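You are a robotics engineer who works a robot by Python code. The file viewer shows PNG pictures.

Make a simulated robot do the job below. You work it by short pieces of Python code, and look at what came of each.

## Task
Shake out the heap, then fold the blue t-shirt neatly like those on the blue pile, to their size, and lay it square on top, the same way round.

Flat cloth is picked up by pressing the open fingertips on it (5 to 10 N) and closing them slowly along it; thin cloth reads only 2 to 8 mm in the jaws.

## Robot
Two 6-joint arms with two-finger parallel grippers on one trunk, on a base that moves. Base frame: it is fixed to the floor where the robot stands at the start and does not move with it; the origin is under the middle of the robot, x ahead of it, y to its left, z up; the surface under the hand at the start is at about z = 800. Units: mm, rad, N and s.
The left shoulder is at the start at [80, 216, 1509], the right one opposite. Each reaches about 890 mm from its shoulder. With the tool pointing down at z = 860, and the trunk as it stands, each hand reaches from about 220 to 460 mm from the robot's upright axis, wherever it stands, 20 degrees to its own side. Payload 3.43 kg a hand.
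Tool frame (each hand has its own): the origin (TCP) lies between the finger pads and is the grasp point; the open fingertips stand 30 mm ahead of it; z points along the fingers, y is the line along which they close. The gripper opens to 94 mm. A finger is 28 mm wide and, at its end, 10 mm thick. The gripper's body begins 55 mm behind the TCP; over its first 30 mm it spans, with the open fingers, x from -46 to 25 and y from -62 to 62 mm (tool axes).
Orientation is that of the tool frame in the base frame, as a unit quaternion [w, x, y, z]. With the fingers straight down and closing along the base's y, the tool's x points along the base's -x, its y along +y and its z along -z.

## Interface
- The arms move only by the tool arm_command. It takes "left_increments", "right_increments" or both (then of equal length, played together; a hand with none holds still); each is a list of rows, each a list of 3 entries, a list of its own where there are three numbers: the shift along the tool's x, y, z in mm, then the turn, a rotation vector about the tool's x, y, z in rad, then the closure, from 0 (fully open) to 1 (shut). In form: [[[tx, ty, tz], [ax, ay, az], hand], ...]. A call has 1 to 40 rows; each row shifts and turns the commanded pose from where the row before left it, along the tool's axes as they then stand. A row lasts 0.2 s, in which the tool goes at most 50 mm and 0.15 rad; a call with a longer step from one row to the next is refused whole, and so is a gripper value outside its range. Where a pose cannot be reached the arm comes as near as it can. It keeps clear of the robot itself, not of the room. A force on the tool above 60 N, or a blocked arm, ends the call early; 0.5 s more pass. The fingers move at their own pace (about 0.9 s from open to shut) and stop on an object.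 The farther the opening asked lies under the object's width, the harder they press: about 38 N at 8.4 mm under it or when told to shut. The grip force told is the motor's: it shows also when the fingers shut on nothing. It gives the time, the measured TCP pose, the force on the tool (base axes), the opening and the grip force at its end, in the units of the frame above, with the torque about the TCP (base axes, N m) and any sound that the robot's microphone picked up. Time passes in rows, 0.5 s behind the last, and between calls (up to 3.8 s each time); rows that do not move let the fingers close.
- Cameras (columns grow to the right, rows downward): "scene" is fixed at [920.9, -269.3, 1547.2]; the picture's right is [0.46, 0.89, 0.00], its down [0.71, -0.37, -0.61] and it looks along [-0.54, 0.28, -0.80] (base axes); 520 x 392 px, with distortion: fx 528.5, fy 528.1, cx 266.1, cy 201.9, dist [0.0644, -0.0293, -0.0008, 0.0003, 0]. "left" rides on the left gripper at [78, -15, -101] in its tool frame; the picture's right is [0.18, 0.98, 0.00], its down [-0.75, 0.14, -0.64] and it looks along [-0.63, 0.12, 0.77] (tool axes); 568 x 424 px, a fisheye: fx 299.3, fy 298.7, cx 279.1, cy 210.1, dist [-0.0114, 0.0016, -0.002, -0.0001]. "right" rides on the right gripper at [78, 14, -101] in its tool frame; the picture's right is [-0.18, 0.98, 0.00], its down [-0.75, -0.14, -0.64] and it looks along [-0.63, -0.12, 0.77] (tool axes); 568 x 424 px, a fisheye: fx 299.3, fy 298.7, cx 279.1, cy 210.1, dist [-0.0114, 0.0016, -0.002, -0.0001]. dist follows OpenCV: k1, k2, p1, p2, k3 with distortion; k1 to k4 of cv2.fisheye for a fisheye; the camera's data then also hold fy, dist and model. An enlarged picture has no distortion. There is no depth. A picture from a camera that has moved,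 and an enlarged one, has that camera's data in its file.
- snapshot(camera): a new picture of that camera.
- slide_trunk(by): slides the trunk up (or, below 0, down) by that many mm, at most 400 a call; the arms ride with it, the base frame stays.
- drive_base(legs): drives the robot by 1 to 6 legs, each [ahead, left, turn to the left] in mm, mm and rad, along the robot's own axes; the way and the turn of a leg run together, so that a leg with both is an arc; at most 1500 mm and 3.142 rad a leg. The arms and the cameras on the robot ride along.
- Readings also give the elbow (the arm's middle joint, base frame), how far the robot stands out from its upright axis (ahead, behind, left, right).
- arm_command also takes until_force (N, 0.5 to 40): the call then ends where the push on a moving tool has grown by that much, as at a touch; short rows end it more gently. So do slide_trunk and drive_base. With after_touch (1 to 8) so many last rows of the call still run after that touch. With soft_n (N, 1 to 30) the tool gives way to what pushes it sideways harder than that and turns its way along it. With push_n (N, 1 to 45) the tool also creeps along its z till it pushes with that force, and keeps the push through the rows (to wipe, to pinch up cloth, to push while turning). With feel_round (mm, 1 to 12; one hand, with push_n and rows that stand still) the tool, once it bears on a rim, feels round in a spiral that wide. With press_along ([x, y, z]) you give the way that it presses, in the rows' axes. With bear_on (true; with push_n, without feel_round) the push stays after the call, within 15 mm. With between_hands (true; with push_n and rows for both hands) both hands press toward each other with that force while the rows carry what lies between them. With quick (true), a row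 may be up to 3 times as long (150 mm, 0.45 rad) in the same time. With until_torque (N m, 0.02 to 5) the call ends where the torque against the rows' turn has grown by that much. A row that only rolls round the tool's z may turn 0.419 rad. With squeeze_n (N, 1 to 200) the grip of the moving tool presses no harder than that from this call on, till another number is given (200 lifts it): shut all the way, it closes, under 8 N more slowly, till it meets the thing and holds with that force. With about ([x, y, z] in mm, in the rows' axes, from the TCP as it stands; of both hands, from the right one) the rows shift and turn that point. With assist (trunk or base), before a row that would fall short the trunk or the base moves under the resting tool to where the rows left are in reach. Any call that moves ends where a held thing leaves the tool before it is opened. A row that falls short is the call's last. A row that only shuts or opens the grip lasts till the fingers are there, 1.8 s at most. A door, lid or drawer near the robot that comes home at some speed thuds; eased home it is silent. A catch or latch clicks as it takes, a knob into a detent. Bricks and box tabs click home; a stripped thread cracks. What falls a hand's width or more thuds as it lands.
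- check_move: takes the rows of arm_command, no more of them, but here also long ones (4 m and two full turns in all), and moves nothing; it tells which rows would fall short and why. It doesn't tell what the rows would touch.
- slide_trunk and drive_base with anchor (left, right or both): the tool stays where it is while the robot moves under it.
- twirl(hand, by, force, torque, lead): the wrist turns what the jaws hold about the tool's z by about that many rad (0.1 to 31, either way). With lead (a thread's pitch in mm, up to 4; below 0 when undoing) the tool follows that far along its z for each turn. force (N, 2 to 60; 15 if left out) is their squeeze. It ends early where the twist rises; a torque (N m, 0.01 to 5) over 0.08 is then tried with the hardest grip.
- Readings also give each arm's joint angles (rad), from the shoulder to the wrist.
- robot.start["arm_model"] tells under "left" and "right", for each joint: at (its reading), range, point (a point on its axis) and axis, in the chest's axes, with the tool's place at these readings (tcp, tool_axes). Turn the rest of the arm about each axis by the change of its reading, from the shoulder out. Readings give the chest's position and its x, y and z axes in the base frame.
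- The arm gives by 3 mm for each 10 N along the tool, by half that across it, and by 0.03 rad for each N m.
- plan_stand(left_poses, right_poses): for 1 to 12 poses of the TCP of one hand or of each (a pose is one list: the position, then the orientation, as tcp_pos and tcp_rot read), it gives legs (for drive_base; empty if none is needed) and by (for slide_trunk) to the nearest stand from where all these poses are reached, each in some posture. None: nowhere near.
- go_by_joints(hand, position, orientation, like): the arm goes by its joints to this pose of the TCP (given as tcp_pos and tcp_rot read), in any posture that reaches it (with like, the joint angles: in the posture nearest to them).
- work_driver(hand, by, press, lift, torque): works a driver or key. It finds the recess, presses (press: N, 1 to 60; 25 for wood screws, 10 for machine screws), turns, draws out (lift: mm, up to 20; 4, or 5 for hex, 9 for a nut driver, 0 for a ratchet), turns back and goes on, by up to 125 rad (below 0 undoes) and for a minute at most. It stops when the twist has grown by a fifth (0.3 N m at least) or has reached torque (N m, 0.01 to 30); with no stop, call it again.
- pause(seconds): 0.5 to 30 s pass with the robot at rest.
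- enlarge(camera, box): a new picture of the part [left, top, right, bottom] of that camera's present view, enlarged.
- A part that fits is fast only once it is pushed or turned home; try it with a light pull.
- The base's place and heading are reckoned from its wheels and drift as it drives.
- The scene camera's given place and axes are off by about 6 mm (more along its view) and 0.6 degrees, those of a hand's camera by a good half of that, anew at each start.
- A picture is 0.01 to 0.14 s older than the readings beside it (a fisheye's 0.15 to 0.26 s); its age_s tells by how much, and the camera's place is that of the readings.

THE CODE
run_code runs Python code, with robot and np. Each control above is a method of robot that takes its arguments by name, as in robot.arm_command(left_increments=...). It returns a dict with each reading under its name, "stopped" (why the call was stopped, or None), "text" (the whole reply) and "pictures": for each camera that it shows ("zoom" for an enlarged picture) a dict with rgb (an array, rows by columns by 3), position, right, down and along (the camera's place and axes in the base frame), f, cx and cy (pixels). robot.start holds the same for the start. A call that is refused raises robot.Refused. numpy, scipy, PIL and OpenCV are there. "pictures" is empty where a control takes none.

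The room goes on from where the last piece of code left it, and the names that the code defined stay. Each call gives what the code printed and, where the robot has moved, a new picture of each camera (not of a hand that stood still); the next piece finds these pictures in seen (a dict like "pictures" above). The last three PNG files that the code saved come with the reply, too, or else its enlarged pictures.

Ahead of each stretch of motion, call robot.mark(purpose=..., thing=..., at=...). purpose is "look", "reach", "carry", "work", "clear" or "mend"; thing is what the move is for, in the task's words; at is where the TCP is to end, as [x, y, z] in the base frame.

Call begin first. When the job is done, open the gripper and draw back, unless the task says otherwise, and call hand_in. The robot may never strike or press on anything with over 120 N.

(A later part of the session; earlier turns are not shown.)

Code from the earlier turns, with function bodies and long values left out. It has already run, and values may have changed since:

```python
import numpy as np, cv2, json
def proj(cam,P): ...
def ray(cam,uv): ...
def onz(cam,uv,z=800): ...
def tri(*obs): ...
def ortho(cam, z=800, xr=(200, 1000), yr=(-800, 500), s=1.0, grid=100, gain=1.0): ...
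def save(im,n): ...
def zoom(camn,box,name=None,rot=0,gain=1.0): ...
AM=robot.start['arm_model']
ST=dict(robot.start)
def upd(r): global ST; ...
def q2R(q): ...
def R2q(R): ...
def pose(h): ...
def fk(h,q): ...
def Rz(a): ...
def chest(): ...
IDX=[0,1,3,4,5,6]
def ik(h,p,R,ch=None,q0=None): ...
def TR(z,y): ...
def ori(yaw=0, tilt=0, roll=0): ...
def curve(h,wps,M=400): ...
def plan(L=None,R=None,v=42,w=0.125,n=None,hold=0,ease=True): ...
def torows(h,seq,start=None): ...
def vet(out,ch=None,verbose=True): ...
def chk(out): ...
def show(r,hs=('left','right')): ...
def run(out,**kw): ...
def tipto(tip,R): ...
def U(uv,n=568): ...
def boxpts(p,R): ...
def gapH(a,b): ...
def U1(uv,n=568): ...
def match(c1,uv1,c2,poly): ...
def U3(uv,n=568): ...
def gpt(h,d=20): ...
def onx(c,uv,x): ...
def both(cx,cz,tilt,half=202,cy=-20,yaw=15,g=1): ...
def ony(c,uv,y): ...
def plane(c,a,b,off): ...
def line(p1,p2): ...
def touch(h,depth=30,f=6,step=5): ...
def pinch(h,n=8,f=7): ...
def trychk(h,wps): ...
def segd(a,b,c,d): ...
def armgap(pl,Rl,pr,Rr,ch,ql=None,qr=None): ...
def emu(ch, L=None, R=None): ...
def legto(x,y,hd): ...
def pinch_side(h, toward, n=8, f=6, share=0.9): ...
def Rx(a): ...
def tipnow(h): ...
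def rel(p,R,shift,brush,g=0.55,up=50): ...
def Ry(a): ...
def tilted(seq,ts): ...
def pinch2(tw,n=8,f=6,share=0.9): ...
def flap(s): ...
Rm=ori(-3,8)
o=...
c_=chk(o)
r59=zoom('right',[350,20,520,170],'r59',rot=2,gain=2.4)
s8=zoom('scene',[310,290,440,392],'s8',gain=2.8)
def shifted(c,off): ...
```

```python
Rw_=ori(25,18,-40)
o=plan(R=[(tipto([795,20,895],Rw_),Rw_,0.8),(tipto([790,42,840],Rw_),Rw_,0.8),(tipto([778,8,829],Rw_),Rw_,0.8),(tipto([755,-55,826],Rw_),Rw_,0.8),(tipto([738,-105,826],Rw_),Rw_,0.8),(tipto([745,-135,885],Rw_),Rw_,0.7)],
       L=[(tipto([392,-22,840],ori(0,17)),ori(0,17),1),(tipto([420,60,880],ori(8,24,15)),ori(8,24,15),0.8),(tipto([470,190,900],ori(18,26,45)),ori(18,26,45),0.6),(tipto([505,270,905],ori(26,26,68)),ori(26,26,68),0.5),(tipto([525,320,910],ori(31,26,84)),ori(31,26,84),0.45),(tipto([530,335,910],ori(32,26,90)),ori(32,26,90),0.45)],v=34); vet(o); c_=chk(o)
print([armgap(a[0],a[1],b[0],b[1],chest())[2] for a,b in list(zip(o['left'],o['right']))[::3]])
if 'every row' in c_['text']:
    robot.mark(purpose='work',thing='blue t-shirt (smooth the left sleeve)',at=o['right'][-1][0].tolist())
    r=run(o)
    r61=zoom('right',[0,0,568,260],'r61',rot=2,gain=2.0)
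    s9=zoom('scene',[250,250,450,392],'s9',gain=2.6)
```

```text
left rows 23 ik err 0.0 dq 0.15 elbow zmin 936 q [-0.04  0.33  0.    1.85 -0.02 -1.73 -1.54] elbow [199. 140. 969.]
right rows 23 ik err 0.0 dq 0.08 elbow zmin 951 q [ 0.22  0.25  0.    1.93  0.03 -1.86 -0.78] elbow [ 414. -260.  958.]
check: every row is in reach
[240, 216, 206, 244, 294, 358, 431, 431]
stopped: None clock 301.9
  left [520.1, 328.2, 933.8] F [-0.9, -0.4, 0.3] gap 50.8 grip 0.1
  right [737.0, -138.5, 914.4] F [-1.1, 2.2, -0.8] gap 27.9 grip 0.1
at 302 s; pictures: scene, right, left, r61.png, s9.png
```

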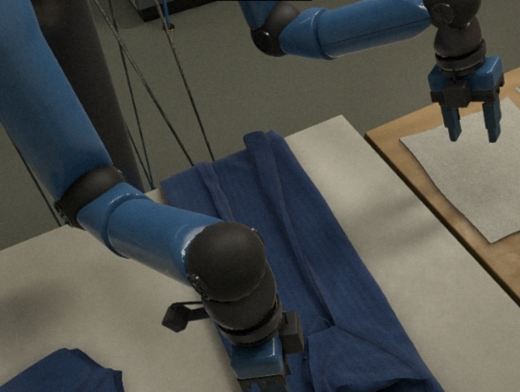

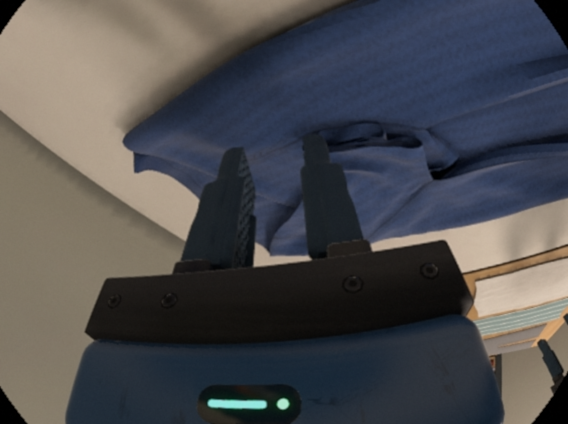

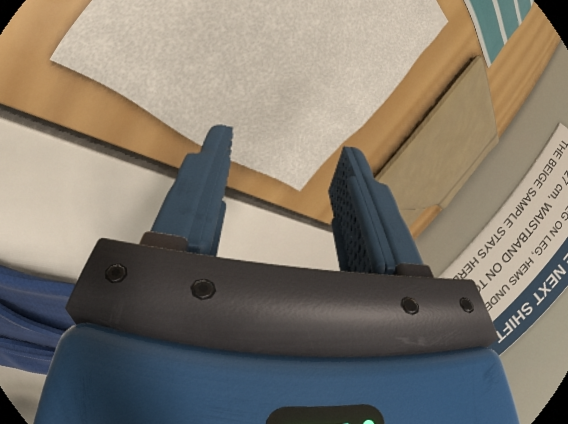

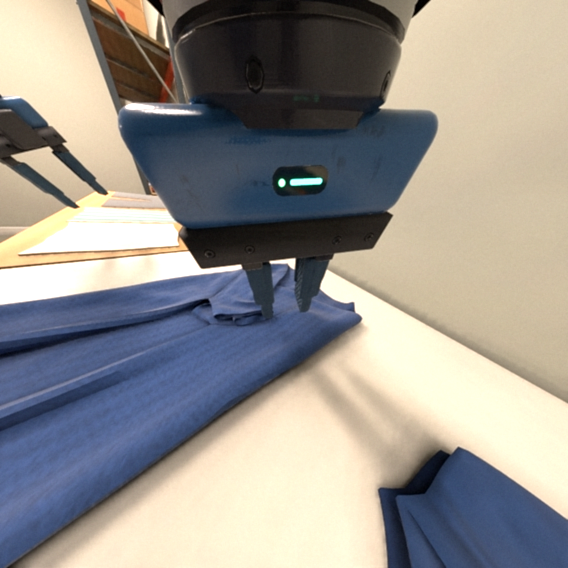

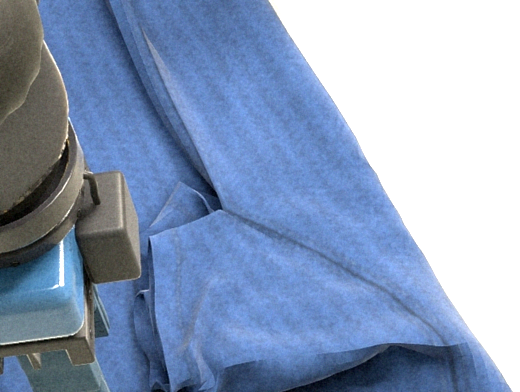

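```python
def oL(t,lean=0,yaw=0): return Rz(yaw)@Ry(-t)@Rx(-lean)@ori(0,0,90)
def oR(t,lean=0,yaw=0): return Rz(yaw)@Ry(-t)@Rx(lean)@ori(0,0,-90)
print(np.round(oL(0,10)[:,2],2),np.round(oR(0,10)[:,2],2))
for ch in [(168,-165,1180,3),(168,-165,1130,3),(168,-165,1130,5),(175,-165,1130,4)]:
    for t in (0,3,6):
        a=oL(t,0);b=oR(t,12)
        q1,e1,_=ik('left',tipto([908,38,805],a),a,ch,[0,1.1,0,.4,0,-1.4,-1.5]);q2,e2,_=ik('right',tipto([908,-165,807],b),b,ch,[0,1.1,0,.4,0,-1.4,-1.5])
        print(ch,t,round(e1,1),round(q1[3],2),round(e2,1),round(q2[3],2))
```

```text
[ 0.   -0.17 -0.98] [ 0.    0.17 -0.98]
(168, -165, 1180, 3) 0 1.7 0.22 0.3 0.22
(168, -165, 1180, 3) 3 0.0 0.55 0.0 0.58
(168, -165, 1180, 3) 6 0.0 0.72 0.0 0.73
(168, -165, 1130, 3) 0 0.0 0.48 0.0 0.53
(168, -165, 1130, 3) 3 0.0 0.68 0.0 0.7
(168, -165, 1130, 3) 6 0.0 0.82 0.0 0.83
(168, -165, 1130, 5) 0 1.1 0.22 0.0 0.65
(168, -165, 1130, 5) 3 0.0 0.57 0.0 0.79
(168, -165, 1130, 5) 6 0.0 0.73 0.0 0.9
(175, -165, 1130, 4) 0 0.0 0.55 0.0 0.69
(175, -165, 1130, 4) 3 0.0 0.72 0.0 0.82
(175, -165, 1130, 4) 6 0.0 0.85 0.0 0.92
at 302 s; pictures: none, as the robot has not moved
```

```python
robot.mark(purpose='reach',thing='blue t-shirt (shoulder corners)',at=[905,-165,835])
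lg=legto(166,-166,3); print(lg)
r=upd(robot.drive_base(legs=[lg],anchor='right')); show(r); print(chest())
a=oL(22,0);b=oR(22,10)
o=plan(L=[(tipto([885,42,1045],a),a,0.45)],R=[(tipto([885,-168,1045],b),b,0.45)]); vet(o); c_=chk(o)
if 'every row' in c_['text']:
    r=run(o); r=upd(robot.slide_trunk(by=-155)); show(r); print(chest())
    cl=robot.snapshot(camera='left')['pictures']['left']; cr=robot.snapshot(camera='right')['pictures']['right']
    save(np.hstack([ortho(cl,z=812,xr=(700,1000),yr=(-120,160),s=2,grid=50,gain=1.8),ortho(cr,z=812,xr=(700,1000),yr=(-270,10),s=2,grid=50,gain=2.0)]),'p2')
    save(ortho(robot.snapshot(camera='scene')['pictures']['scene'],z=808,xr=(200,900),yr=(-450,400),s=1.1,grid=50,gain=1.9),'p1')
```

```text
[48.52158232686374, -20.22252779697917, -0.50790366487202]
stopped: None clock 306.5
  left [756.5, 68.2, 934.1] F [0.5, -1.1, 1.0] gap 50.8 grip 0.0
  right [736.3, -134.5, 913.5] F [1.1, -0.4, -1.6] gap 27.9 grip 0.0
(165.9, -166.0, 1299.9, np.float64(3.3822732632897297))
left rows 8 ik err 0.0 dq 0.09 elbow zmin 972 q [-0.08  0.85  0.    1.42 -0.01 -1.88 -1.55] elbow [ 529.   48. 1088.]
right rows 8 ik err 0.0 dq 0.11 elbow zmin 985 q [-0.24  0.85  0.    1.41  0.06 -1.84 -1.28] elbow [ 541. -289. 1088.]
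check: every row is in reach
stopped: None clock 309.2
  left [873.5, 41.6, 1072.9] F [-0.1, 0.7, -0.2] gap 50.8 grip 0.1
  right [874.2, -174.0, 1072.2] F [-0.3, 1.7, 0.1] gap 51.8 grip 0.1
stopped: None clock 311.7
  left [872.7, 41.9, 918.4] F [0.5, 0.3, 0.6] gap 50.8 grip 0.1
  right [873.9, -174.0, 918.0] F [-0.4, 2.3, 0.3] gap 51.8 grip 0.1
(165.5, -166.2, 1145.1, np.float64(3.3940510323205126))
at 312 s; pictures: scene, right, left, p2.png, p1.png
```

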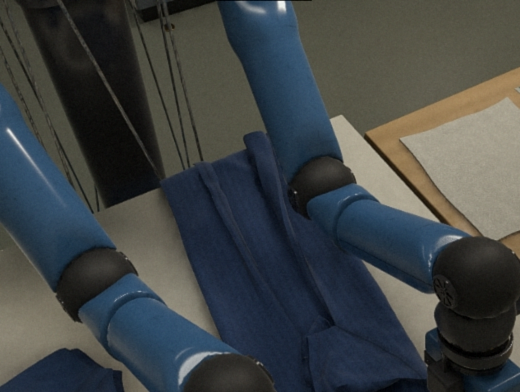

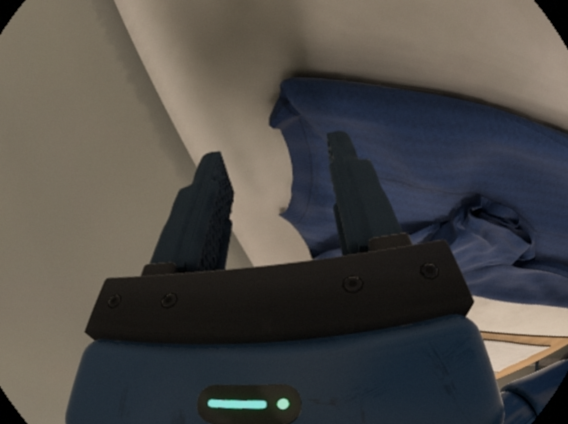

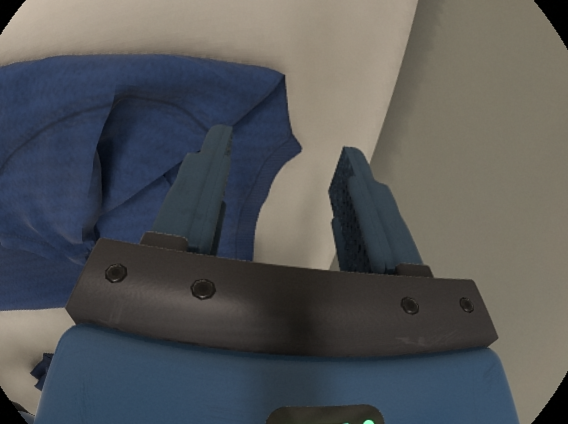

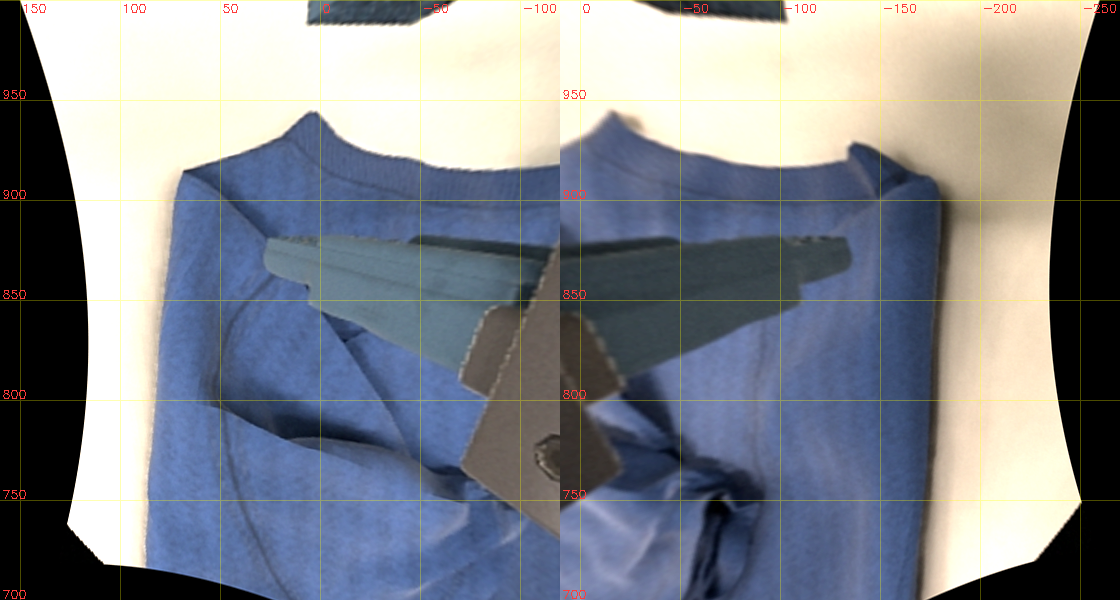

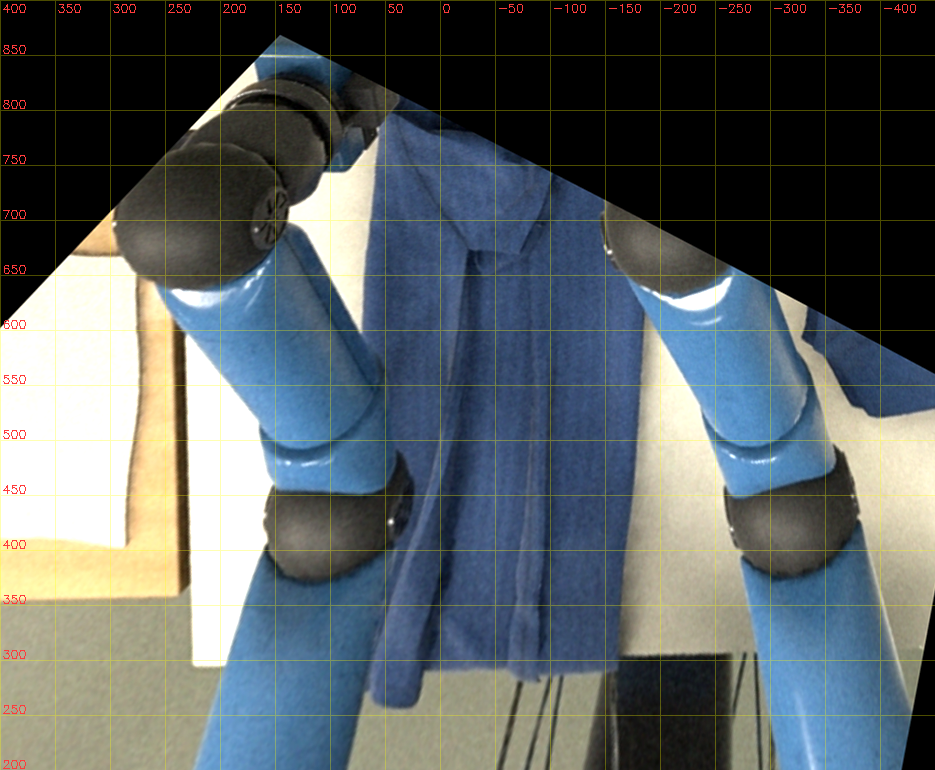

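```python
import inspect
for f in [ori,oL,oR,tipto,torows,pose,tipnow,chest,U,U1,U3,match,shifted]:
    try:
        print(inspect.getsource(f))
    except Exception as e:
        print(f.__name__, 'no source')
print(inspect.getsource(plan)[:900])
cs=robot.snapshot(camera='scene')['pictures']['scene']
cl=robot.snapshot(camera='left')['pictures']['left']
cr=robot.snapshot(camera='right')['pictures']['right']
save(cv2.resize(cs['rgb'],None,fx=2,fy=2,interpolation=cv2.INTER_CUBIC),'sc')
save(np.hstack([ortho(cl,803,(500,1050),(-300,250),1.3,50),ortho(cr,803,(500,1050),(-300,250),1.3,50)]),'oh')
save(ortho(cs,803,(150,1050),(-600,350),1.0,100),'os')
print(ST['robot x, y, heading'],ST['trunk travel left (down, up)'],ST['stands out'])
```

```text
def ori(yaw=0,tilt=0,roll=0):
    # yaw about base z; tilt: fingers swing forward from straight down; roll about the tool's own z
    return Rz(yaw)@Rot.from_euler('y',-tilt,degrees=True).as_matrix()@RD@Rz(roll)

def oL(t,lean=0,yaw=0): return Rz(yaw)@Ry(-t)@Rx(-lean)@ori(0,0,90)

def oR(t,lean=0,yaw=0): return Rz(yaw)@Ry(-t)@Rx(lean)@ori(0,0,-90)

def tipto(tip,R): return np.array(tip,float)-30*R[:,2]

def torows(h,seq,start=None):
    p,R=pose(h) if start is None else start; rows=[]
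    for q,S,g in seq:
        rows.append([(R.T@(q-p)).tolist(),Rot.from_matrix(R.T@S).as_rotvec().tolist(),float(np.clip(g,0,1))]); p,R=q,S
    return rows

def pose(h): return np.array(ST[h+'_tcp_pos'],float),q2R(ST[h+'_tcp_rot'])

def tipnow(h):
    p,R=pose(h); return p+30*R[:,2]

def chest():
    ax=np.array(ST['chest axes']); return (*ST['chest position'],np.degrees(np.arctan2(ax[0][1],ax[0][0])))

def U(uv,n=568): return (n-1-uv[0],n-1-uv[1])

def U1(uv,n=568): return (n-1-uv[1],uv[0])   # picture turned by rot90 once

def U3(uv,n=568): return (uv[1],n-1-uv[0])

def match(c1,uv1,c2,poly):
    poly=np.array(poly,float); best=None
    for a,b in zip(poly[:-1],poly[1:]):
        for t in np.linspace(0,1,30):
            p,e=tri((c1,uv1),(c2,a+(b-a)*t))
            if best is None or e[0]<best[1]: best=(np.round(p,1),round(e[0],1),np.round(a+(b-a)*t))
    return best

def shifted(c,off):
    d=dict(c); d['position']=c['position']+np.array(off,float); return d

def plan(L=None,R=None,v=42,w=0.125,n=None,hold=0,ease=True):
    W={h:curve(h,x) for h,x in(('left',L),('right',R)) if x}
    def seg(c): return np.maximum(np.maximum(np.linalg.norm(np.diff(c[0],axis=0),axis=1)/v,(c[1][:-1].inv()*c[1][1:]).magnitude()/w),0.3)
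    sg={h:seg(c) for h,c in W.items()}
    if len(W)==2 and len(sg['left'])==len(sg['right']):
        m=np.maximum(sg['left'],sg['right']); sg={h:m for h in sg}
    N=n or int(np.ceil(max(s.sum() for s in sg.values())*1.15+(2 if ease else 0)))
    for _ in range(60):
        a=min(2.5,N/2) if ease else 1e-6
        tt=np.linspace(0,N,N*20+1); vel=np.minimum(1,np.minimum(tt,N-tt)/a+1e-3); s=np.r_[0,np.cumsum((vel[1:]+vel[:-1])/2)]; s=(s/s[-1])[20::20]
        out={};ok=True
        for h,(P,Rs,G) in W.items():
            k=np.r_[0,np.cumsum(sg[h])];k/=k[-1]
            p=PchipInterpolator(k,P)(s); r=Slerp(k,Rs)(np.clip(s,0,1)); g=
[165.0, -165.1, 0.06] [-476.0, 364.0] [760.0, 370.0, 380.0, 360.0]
at 312 s; pictures: sc.png, oh.png, os.png
```

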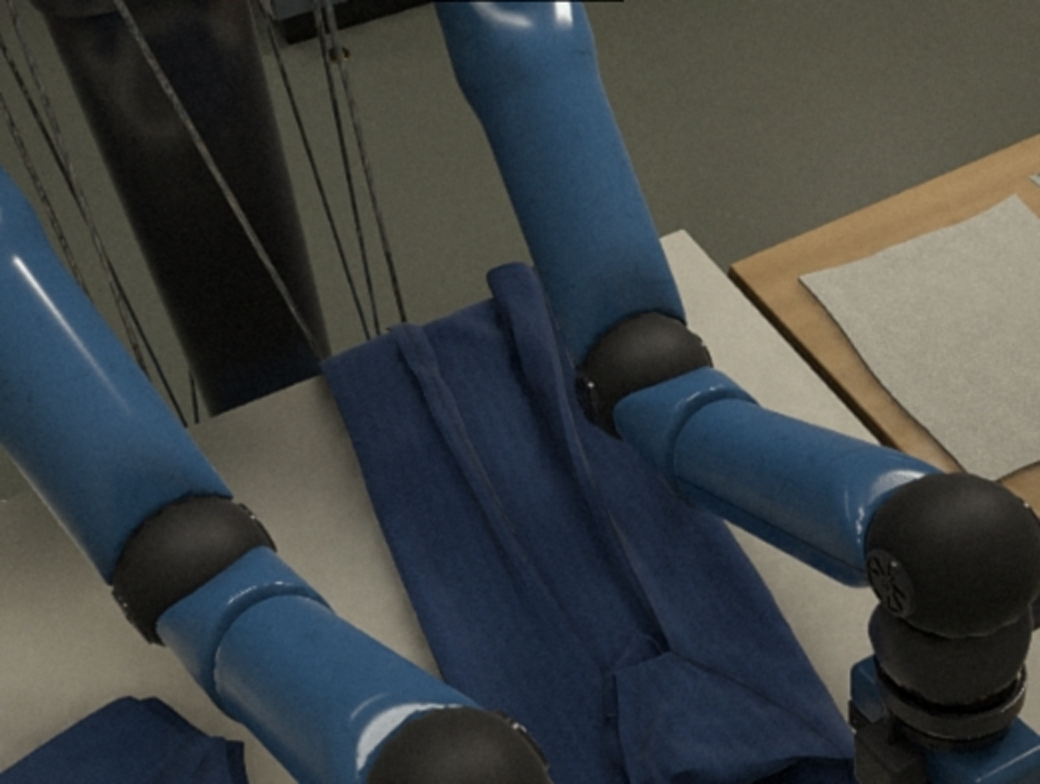

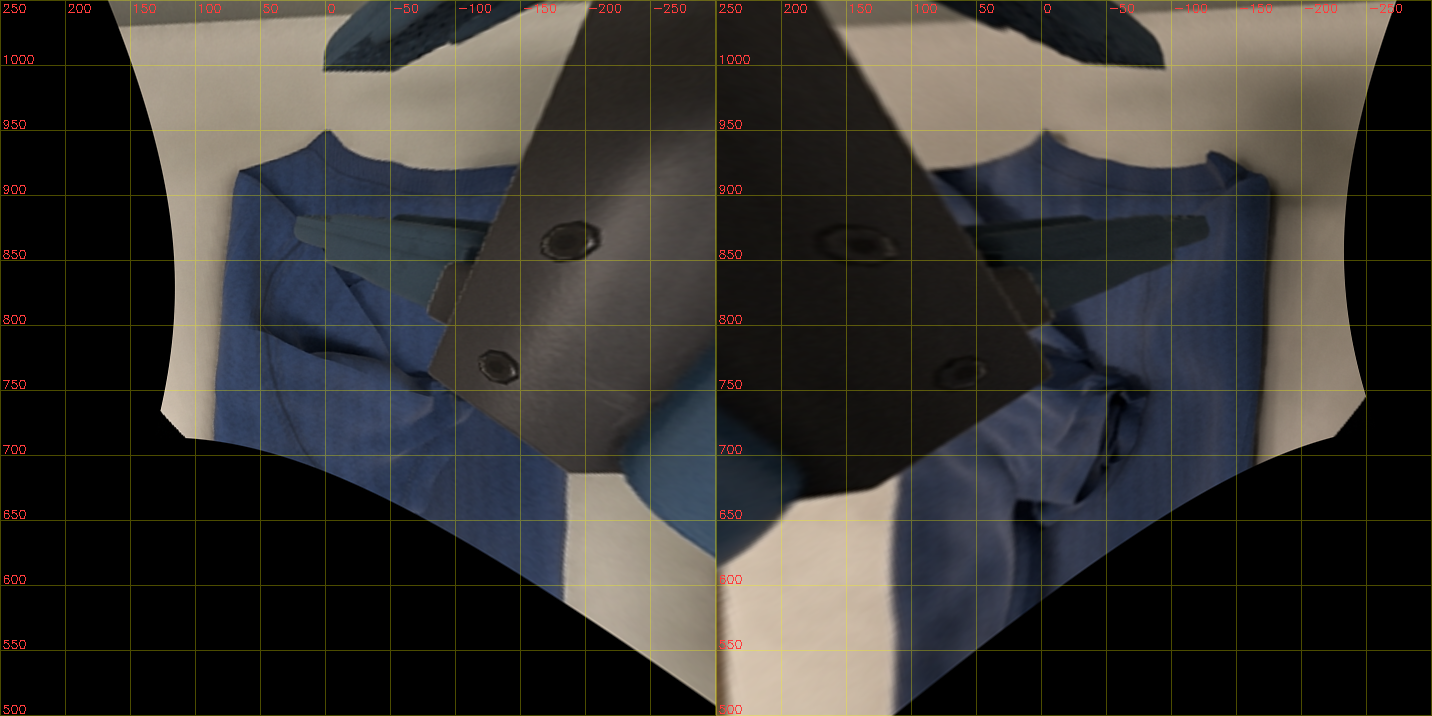

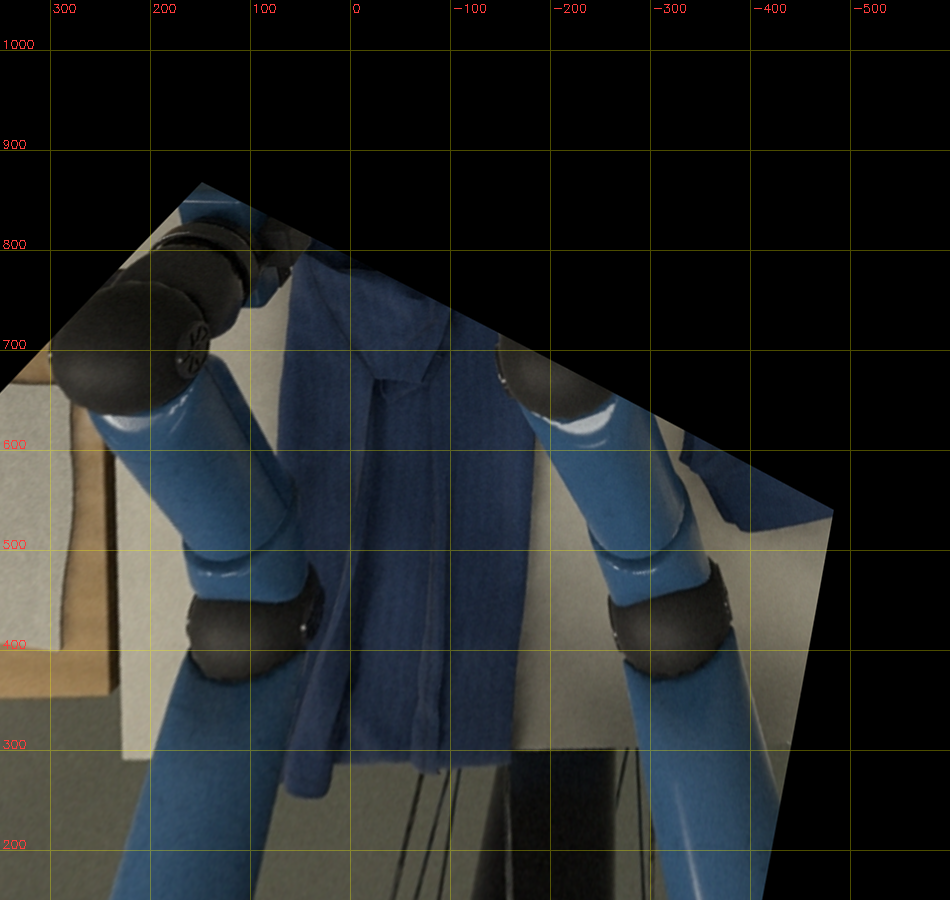

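```python
def box_for(c,P,half=70):
    uv=proj(c,np.array(P,float)); return [int(uv[0]-half),int(uv[1]-half),int(uv[0]+half),int(uv[1]+half)]
zl=zoom('left',box_for(cl,(905,30,806),85)); zr=zoom('right',box_for(cr,(905,-150,806),85))
def foot(im,c,xr,yr,s,R,gap):
    for sg in(-1,1):
        pts=[np.array(c)+R[:,1]*sg*(gap/2+a)+R[:,0]*b for a,b in((0,-14),(0,14),(10,14),(10,-14))]
        cv2.polylines(im,[np.array([[(yr[1]-p[1])*s,(xr[1]-p[0])*s] for p in pts],np.int32)],True,(255,0,0),1)
    return im
xr=(830,970)
a=foot(ortho(zl,807,xr,(-40,100),4.5,20,1.3),(912.5,53,807),xr,(-40,100),4.5,oL(0,0),51)
b=foot(ortho(zr,807,xr,(-220,-80),4.5,20,1.3),(912.5,-161,807),xr,(-220,-80),4.5,oR(0,12),51)
save(np.hstack([a,b]),'ft')
print(oR(0,12)[:,2],oR(22,10)[:,2])
```

```text
[ 0.          0.20791169 -0.9781476 ] [ 0.36891548  0.17364818 -0.91309785]
at 312 s; pictures: ft.png
```

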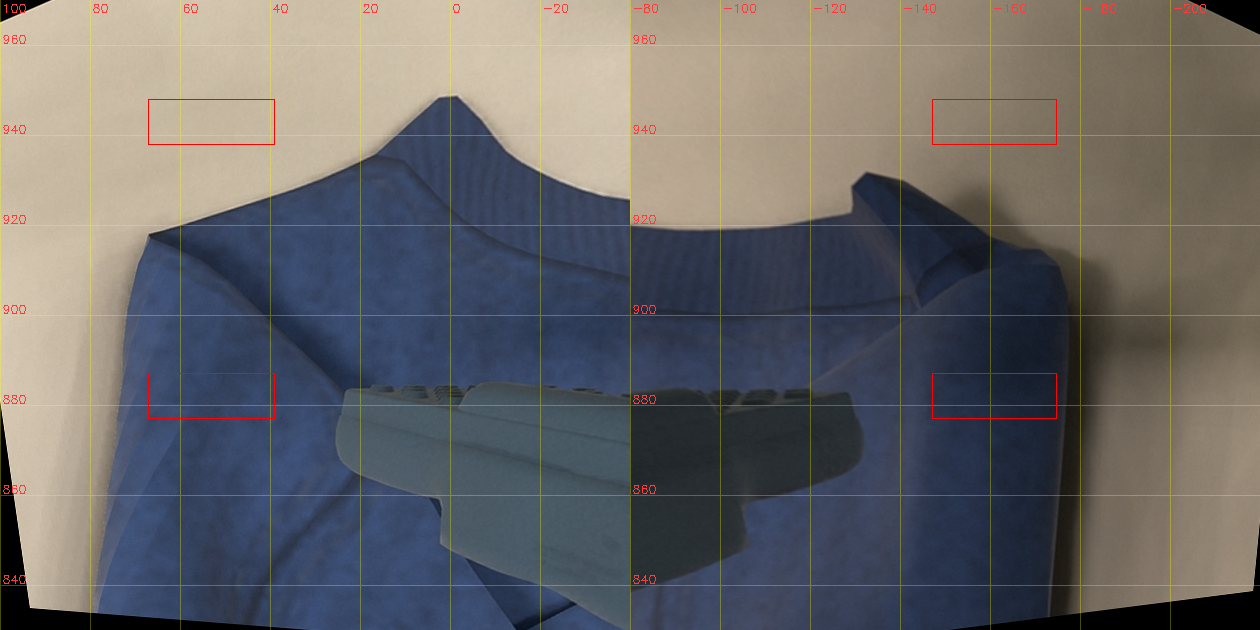

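```python
for ln in (0,4,8,12):
    for t in (0,3):
        R_=oR(t,ln); p=tipto((910.5,-160,806),R_); q,e,pts=ik('right',p,R_)
        print('R',ln,t,round(e,1),np.round(q,2),np.round(pts[3]))
for t in (0,3):
    R_=oL(t,0); p=tipto((914.5,53,806),R_); q,e,pts=ik('left',p,R_); print('L',t,round(e,1),np.round(q,2),np.round(pts[3]))
print(np.round(AM['right']['range'],2)); print(np.round(AM['left']['range'],2))
```

```text
R 0 0 8.2 [-0.26  1.32  0.    0.22  0.   -1.51 -1.25] [ 599. -263. 1090.]
R 0 3 0.1 [-0.27  1.32  0.    0.22 -0.02 -1.48 -1.24] [ 599. -261. 1090.]
R 4 0 4.8 [-0.24  1.32  0.    0.22  0.07 -1.5  -1.28] [ 602. -271. 1090.]
R 4 3 0.0 [-0.24  1.2   0.    0.45  0.05 -1.59 -1.27] [ 593. -272. 1050.]
R 8 0 1.8 [-0.22  1.31  0.    0.22  0.13 -1.49 -1.3 ] [ 604. -279. 1089.]
R 8 3 0.0 [-0.22  1.16  0.    0.54  0.12 -1.61 -1.28] [ 591. -281. 1034.]
R 12 0 0.0 [-0.19  1.25  0.    0.33  0.2  -1.54 -1.32] [ 602. -288. 1067.]
R 12 3 0.0 [-0.2   1.12  0.    0.6   0.19 -1.62 -1.3 ] [ 589. -290. 1022.]
L 0 4.3 [-0.06  1.32  0.    0.22  0.   -1.52 -1.57] [ 592.   53. 1090.]
L 3 0.0 [-0.06  1.19  0.    0.48  0.   -1.62 -1.57] [ 582.   53. 1045.]
[[-1.87  1.87]
 [-1.15  2.16]
 [ 0.    0.  ]
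 [ 0.03  2.57]
 [-2.86  2.86]
 [-2.01  2.01]
 [-3.    3.  ]]
[[-1.87  1.87]
 [-1.15  2.16]
 [ 0.    0.  ]
 [ 0.03  2.57]
 [-2.86  2.86]
 [-2.01  2.01]
 [-3.    3.  ]]
at 312 s; pictures: none, as the robot has not moved
```

```python
RL=oL(1.5,0); RR=oR(1.5,7)
pL=tipto((914,53,809),RL); pR=tipto((910,-160,810),RR)
for h,p,R_ in(('left',pL,RL),('right',pR,RR)):
    q,e,pts=ik(h,p,R_); print(h,round(e,1),np.round(q,2))
o=plan(L=[(tipto((912,51,840),oL(6,0)),oL(6,0),0.45),(pL,RL,0.45)],R=[(tipto((908,-160,840),oR(6,8)),oR(6,8),0.45),(pR,RR,0.45)],v=25)
vet(o); r=chk(o)
if 'every row' in r['text']:
    robot.mark(purpose='reach',thing='shoulder corners of the blue t-shirt',at=[float(x) for x in pL])
    run(o)
    print(tipnow('left'),tipnow('right'))
```

```text
left 0.0 [-0.06  1.27  0.    0.32  0.   -1.57 -1.57]
right 0.0 [-0.22  1.23  0.    0.41  0.11 -1.58 -1.28]
left rows 7 ik err 0.0 dq 0.24 elbow zmin 937 q [-0.06  1.27  0.    0.32  0.   -1.57 -1.57] elbow [ 590.   53. 1074.]
right rows 7 ik err 0.0 dq 0.23 elbow zmin 937 q [-0.22  1.23  0.    0.41  0.11 -1.58 -1.28] elbow [ 597. -278. 1058.]
check: every row is in reach
stopped: None clock 313.6
  left [913.1, 53.1, 839.0] F [0.5, -0.4, 0.9] gap 50.8 grip 0.1
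  right [908.2, -163.5, 839.2] F [0.1, 0.7, 1.1] gap 51.8 grip 0.1
[913.86366691  53.1        809.00972136] [ 908.98850583 -159.81441118  809.43769677]
at 314 s; pictures: scene, right, left
```

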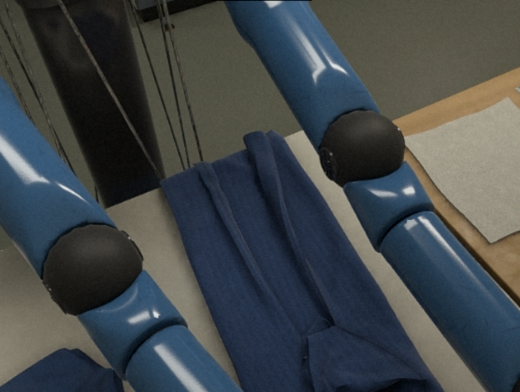

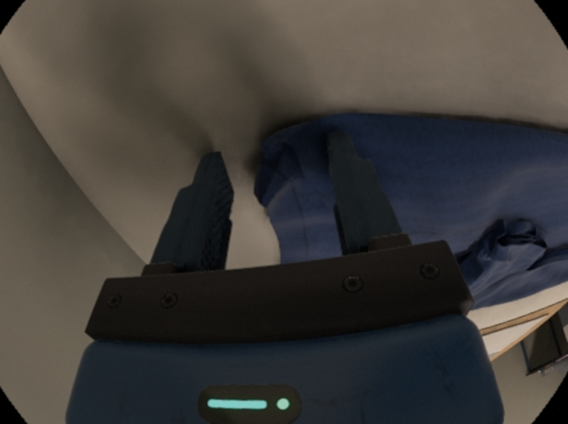

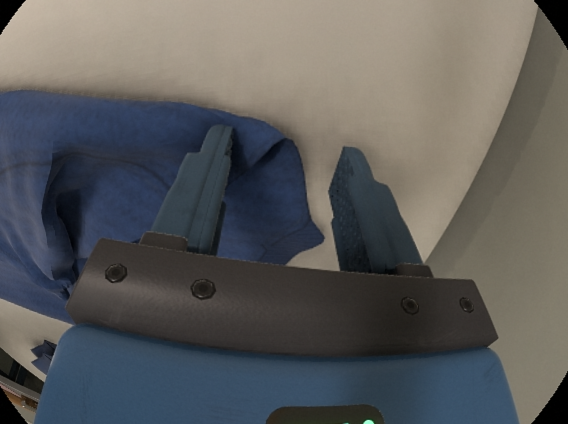

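```python
robot.mark(purpose='work',thing='pinch the shoulder corners of the blue t-shirt',at=[893.0,53.0,833.0])
r=pinch2({'left':[-1,0,0],'right':[-1,0,0]})
print(tipnow('left'),tipnow('right'))
zl=zoom('left',[190,60,390,260],None); zr=zoom('right',[180,60,380,260],None)
save(np.hstack([np.rot90(zl['rgb'],2),np.rot90(zr['rgb'],2)]),'z')
```

```text
stopped: None clock 316.5
  left [893.9, 52.8, 834.8] F [2.3, -1.8, 6.5] gap 3.1 grip 30.3
  right [888.5, -162.7, 836.0] F [3.7, -0.7, 6.7] gap 7.1 grip 5.7
[894.833296    52.8        804.81452087] [ 889.24644017 -159.0565326   806.23142643]
at 317 s; pictures: scene, right, left, z.png
```

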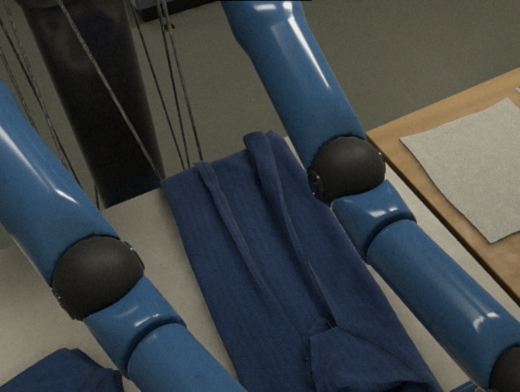

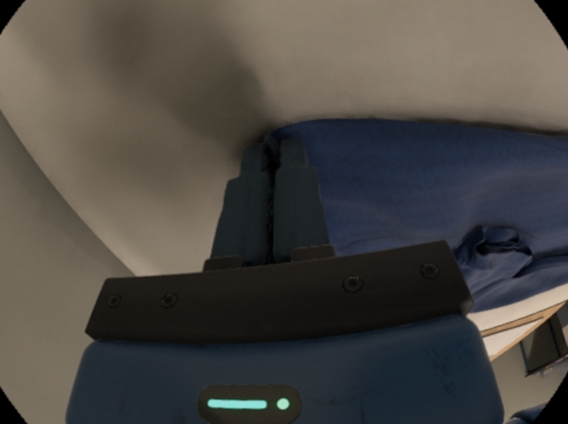

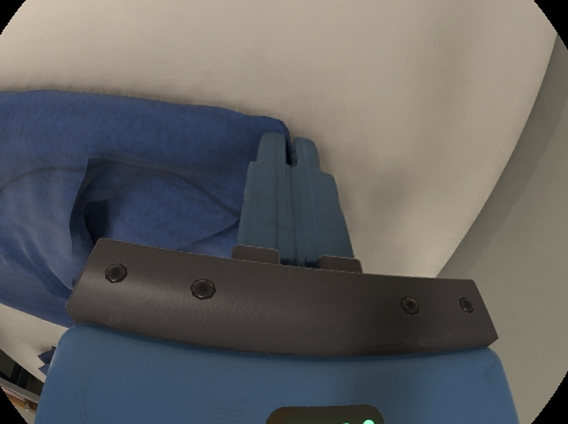

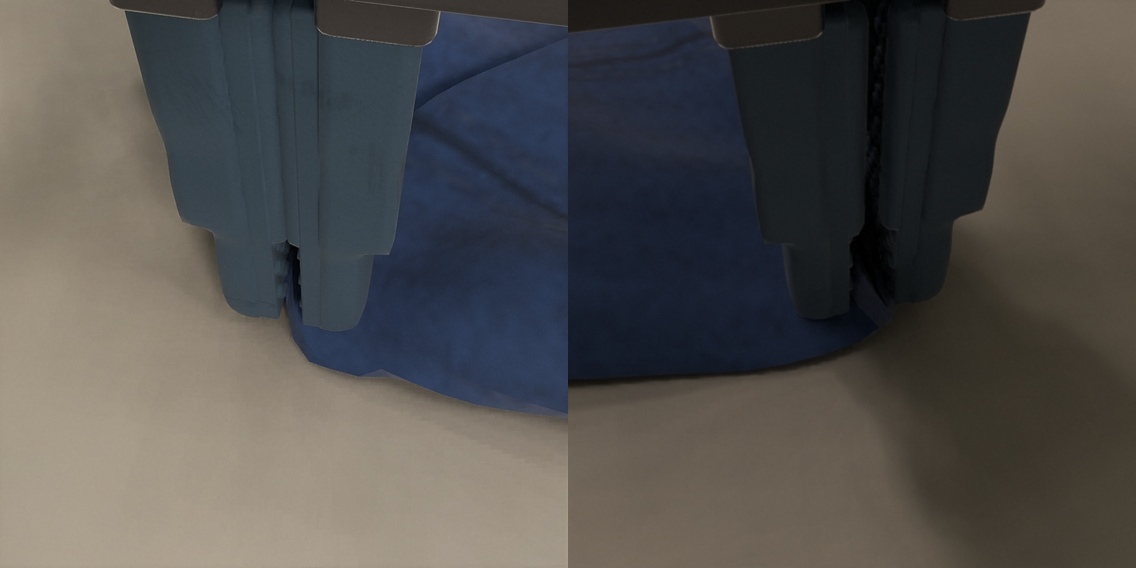

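```python
r=upd(robot.snapshot(camera='scene')); show(r)
cs=r['pictures']['scene']
z=zoom('scene',[140,90,340,290],'z',0,1.3)
save(ortho(cs,806,(200,850),(-300,200),1.6,50,1.3),'os')
```

```text
stopped: None clock None
  left [893.9, 52.8, 834.8] F [2.3, -1.8, 6.5] gap 3.1 grip 30.3
  right [888.5, -162.7, 836.0] F [3.7, -0.7, 6.7] gap 7.1 grip 5.7
at 317 s; pictures: z.png, os.png
```

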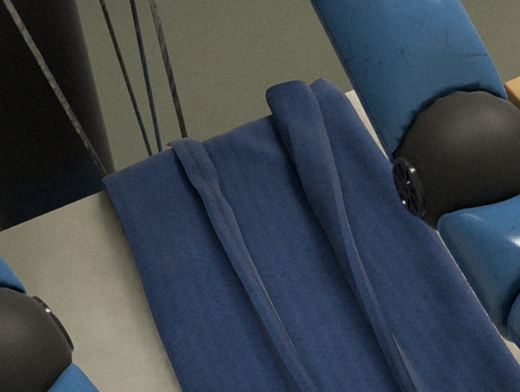

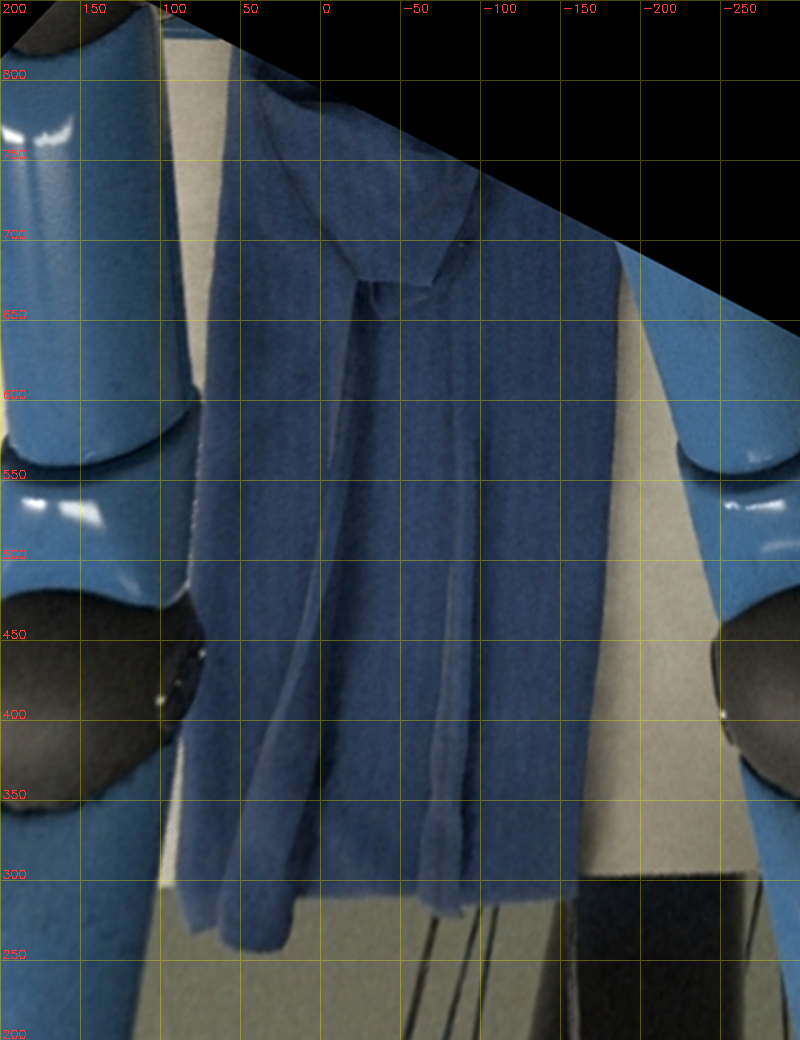

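```python
print(chest())
def both(tl,tr,t,ch,yaw=-3,ll=0,lr=0,ql=None,qr=None,pr=True):
    A=oL(t,ll,yaw);B=oR(t,lr,yaw)
    q1,e1,P1=ik('left',tipto(tl,A),A,ch,ql); q2,e2,P2=ik('right',tipto(tr,B),B,ch,qr)
    if pr: print(np.round(tl),t,'|L',round(e1,1),np.round(q1[IDX],2),np.round(P1[3]),'|R',round(e2,1),np.round(q2[IDX],2),np.round(P2[3]))
    return q1,q2
def tips(x,h):
    yl=53+(893-x)*0.05
    return np.array([x,yl,805+h]),np.array([x-6,yl-212,805+h])
ql=qr=None
print('stand now')
for x,h,t in[(893,0,1.5),(880,20,10),(850,52,22),(800,100,36),(750,148,46),(700,195,54),(670,222,58),(640,250,62),(590,295,68)]:
    ql,qr=both(*tips(x,h),t,chest(),ql=ql,qr=qr)
for ch in[(-155,-70,1145,0),(-120,-70,1145,0)]:
    print(ch); a,b=ql,qr
    for x,h,t in[(670,222,58),(640,250,60),(590,295,62),(500,235,65),(400,135,68),(330,55,70),(295,18,72),(295,18,85),(255,0,85),(293,0,85)]:
        a,b=both(*tips(x,h),t,ch,ql=a,qr=b)
```

```text
(164.9, -166.4, 1145.0, np.float64(3.3879925874014107))
stand now
[893.  53. 805.] 1.5 |L 0.0 [-0.06  1.08  0.71  0.   -1.76 -1.62] [ 569.   53. 1007.] |R 0.0 [-0.28  1.12  0.64 -0.01 -1.73 -1.18] [ 580. -264. 1019.]
[880.  54. 825.] 10 |L 0.0 [-0.06  0.9   1.13  0.01 -1.86 -1.62] [538.  55. 948.] |R 0.0 [-0.31  0.93  1.07 -0.07 -1.84 -1.18] [ 549. -265.  958.]
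[850.  55. 857.] 22 |L 0.0 [-0.05  0.71  1.57  0.03 -1.9  -1.62] [497.  57. 896.] |R 0.0 [-0.36  0.75  1.49 -0.18 -1.89 -1.18] [ 508. -264.  907.]
[800.  58. 905.] 36 |L 0.0 [-0.03  0.55  1.99  0.05 -1.91 -1.62] [451.  59. 855.] |R 0.0 [-0.46  0.6   1.88 -0.35 -1.91 -1.21] [ 461. -259.  868.]
[750.  60. 953.] 46 |L 0.0 [-0.02  0.46  2.29  0.07 -1.95 -1.61] [426.  62. 837.] |R 0.0 [-0.57  0.53  2.13 -0.51 -1.94 -1.25] [ 431. -249.  852.]
[ 700.   63. 1000.] 54 |L 1.8 [ 0.01  0.43  2.53  0.11 -2.01 -1.6 ] [415.  66. 831.] |R 0.0 [-0.71  0.51  2.32 -0.7  -1.97 -1.32] [ 408. -232.  847.]
[ 670.   64. 1027.] 58 |L 27.6 [ 0.05  0.45  2.57  0.17 -2.01 -1.58] [422.  74. 835.] |R 0.0 [-0.8   0.52  2.4  -0.82 -1.99 -1.38] [ 396. -216.  849.]
[ 640.   66. 1055.] 62 |L 61.9 [ 0.15  0.5   2.57  0.37 -2.01 -1.54] [434.  97. 846.] |R 0.0 [-0.9   0.55  2.47 -0.96 -1.99 -1.46] [ 383. -197.  855.]
[ 590.   68. 1100.] 68 |L 104.6 [ 0.48  0.64  2.57  0.98 -2.01 -1.37] [443. 180. 877.] |R 0.0 [-1.09  0.61  2.55 -1.21 -1.96 -1.59] [ 354. -159.  870.]
(-155, -70, 1145, 0)
[ 670.   64. 1027.] 58 |L 0.0 [-0.13  0.89  1.49 -0.07 -1.37 -1.52] [227. 106. 947.] |R 0.0 [-0.27  0.91  1.44 -0.28 -1.37 -1.34] [ 223. -204.  953.]
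[ 640.   66. 1055.] 60 |L 0.0 [-0.13  0.86  1.65 -0.07 -1.47 -1.52] [221. 105. 938.] |R 0.0 [-0.29  0.88  1.6  -0.29 -1.46 -1.36] [ 216. -199.  944.]
[ 590.   68. 1100.] 62 |L 0.0 [-0.14  0.86  1.86 -0.08 -1.64 -1.53] [220. 103. 936.] |R 0.0 [-0.33  0.88  1.8  -0.33 -1.63 -1.41] [ 211. -189.  942.]
[ 500.   73. 1040.] 65 |L 0.0 [-0.17  0.55  2.23 -0.11 -1.65 -1.53] [142. 109. 855.] |R 0.0 [-0.42  0.58  2.15 -0.42 -1.64 -1.39] [ 135. -193.  863.]
[400.  78. 940.] 68 |L 0.0 [-0.22  0.05  2.5  -0.15 -1.37 -1.48] [-21. 134. 785.] |R 0.0 [-0.57  0.13  2.39 -0.58 -1.44 -1.22] [  -4. -239.  791.]
[330.  81. 860.] 70 |L 0.0 [-0.28 -0.36  2.52 -0.26 -0.97 -1.34] [-163.  171.  792.] |R 0.0 [-0.75 -0.19  2.4  -0.79 -1.24 -0.91] [-100. -309.  783.]
[295.  83. 823.] 72 |L 0.0 [-0.33 -0.54  2.48 -0.4  -0.74 -1.18] [-220.  196.  815.] |R 0.0 [-0.87 -0.33  2.35 -0.96 -1.18 -0.68] [-128. -349.  790.]
[295.  83. 823.] 85 |L 0.0 [-0.35 -0.6   2.34 -0.87 -0.4  -0.72] [-238.  206.  825.] |R 0.0 [-0.91 -0.39  2.22 -1.29 -1.02 -0.37] [-138. -367.  796.]
[255.  85. 805.] 85 |L 0.0 [-0.47 -0.72  2.34 -1.26 -0.43 -0.3 ] [-264.  240.  848.] |R 0.0 [-1.08 -0.45  2.21 -1.39 -1.16 -0.24] [-134. -397.  803.]
[293.  83. 805.] 85 |L 0.0 [-0.36 -0.61  2.29 -1.   -0.37 -0.58] [-240.  207.  826.] |R 0.0 [-0.92 -0.4   2.17 -1.33 -1.01 -0.3 ] [-140. -370.  797.]
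(-120, -70, 1145, 0)
[ 670.   64. 1027.] 58 |L 0.0 [-0.14  0.82  1.65 -0.07 -1.46 -1.52] [247. 106. 925.] |R 0.0 [-0.29  0.84  1.61 -0.29 -1.47 -1.36] [ 243. -203.  931.]
[ 640.   66. 1055.] 60 |L 0.0 [-0.14  0.8   1.8  -0.08 -1.55 -1.52] [243. 105. 920.] |R 0.0 [-0.31  0.82  1.74 -0.31 -1.55 -1.38] [ 237. -197.  926.]
[ 590.   68. 1100.] 62 |L 0.0 [-0.16  0.81  1.99 -0.09 -1.72 -1.54] [245. 101. 923.] |R 0.0 [-0.35  0.83  1.93 -0.36 -1.71 -1.42] [ 235. -185.  929.]
[ 500.   73. 1040.] 65 |L 0.0 [-0.19  0.5   2.35 -0.12 -1.72 -1.53] [163. 107. 846.] |R 0.0 [-0.45  0.54  2.26 -0.46 -1.7  -1.41] [ 154. -190.  853.]
[400.  78. 940.] 68 |L 9.4 [-0.26 -0.03  2.57 -0.2  -1.36 -1.45] [-13. 139. 782.] |R 0.0 [-0.64  0.07  2.48 -0.64 -1.48 -1.2 ] [   9. -249.  786.]
[330.  81. 860.] 70 |L 7.2 [-0.35 -0.47  2.57 -0.37 -0.9  -1.24] [-164.  191.  806.] |R 0.0 [-0.86 -0.27  2.46 -0.88 -1.3  -0.84] [ -80. -331.  786.]
[295.  83. 823.] 72 |L 0.0 [-0.43 -0.65  2.53 -0.55 -0.72 -1.01] [-214.  225.  835.] |R 0.0 [-1.01 -0.39  2.4  -1.05 -1.27 -0.59] [ -96. -374.  796.]
[295.  83. 823.] 85 |L 0.0 [-0.46 -0.7   2.39 -1.13 -0.45 -0.45] [-225.  238.  845.] |R 0.0 [-1.06 -0.45  2.26 -1.36 -1.15 -0.31] [-101. -393.  802.]
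[255.  85. 805.] 85 |L 0.0 [-0.67 -0.81  2.36 -1.45 -0.62 -0.08] [-227.  293.  870.] |R 0.0 [-1.26 -0.5   2.23 -1.44 -1.33 -0.2 ] [ -84. -418.  809.]
[293.  83. 805.] 85 |L 0.0 [-0.47 -0.71  2.33 -1.25 -0.44 -0.32] [-225.  239.  846.] |R 0.0 [-1.06 -0.45  2.21 -1.39 -1.15 -0.25] [-101. -396.  803.]
at 317 s; pictures: none, as the robot has not moved
```

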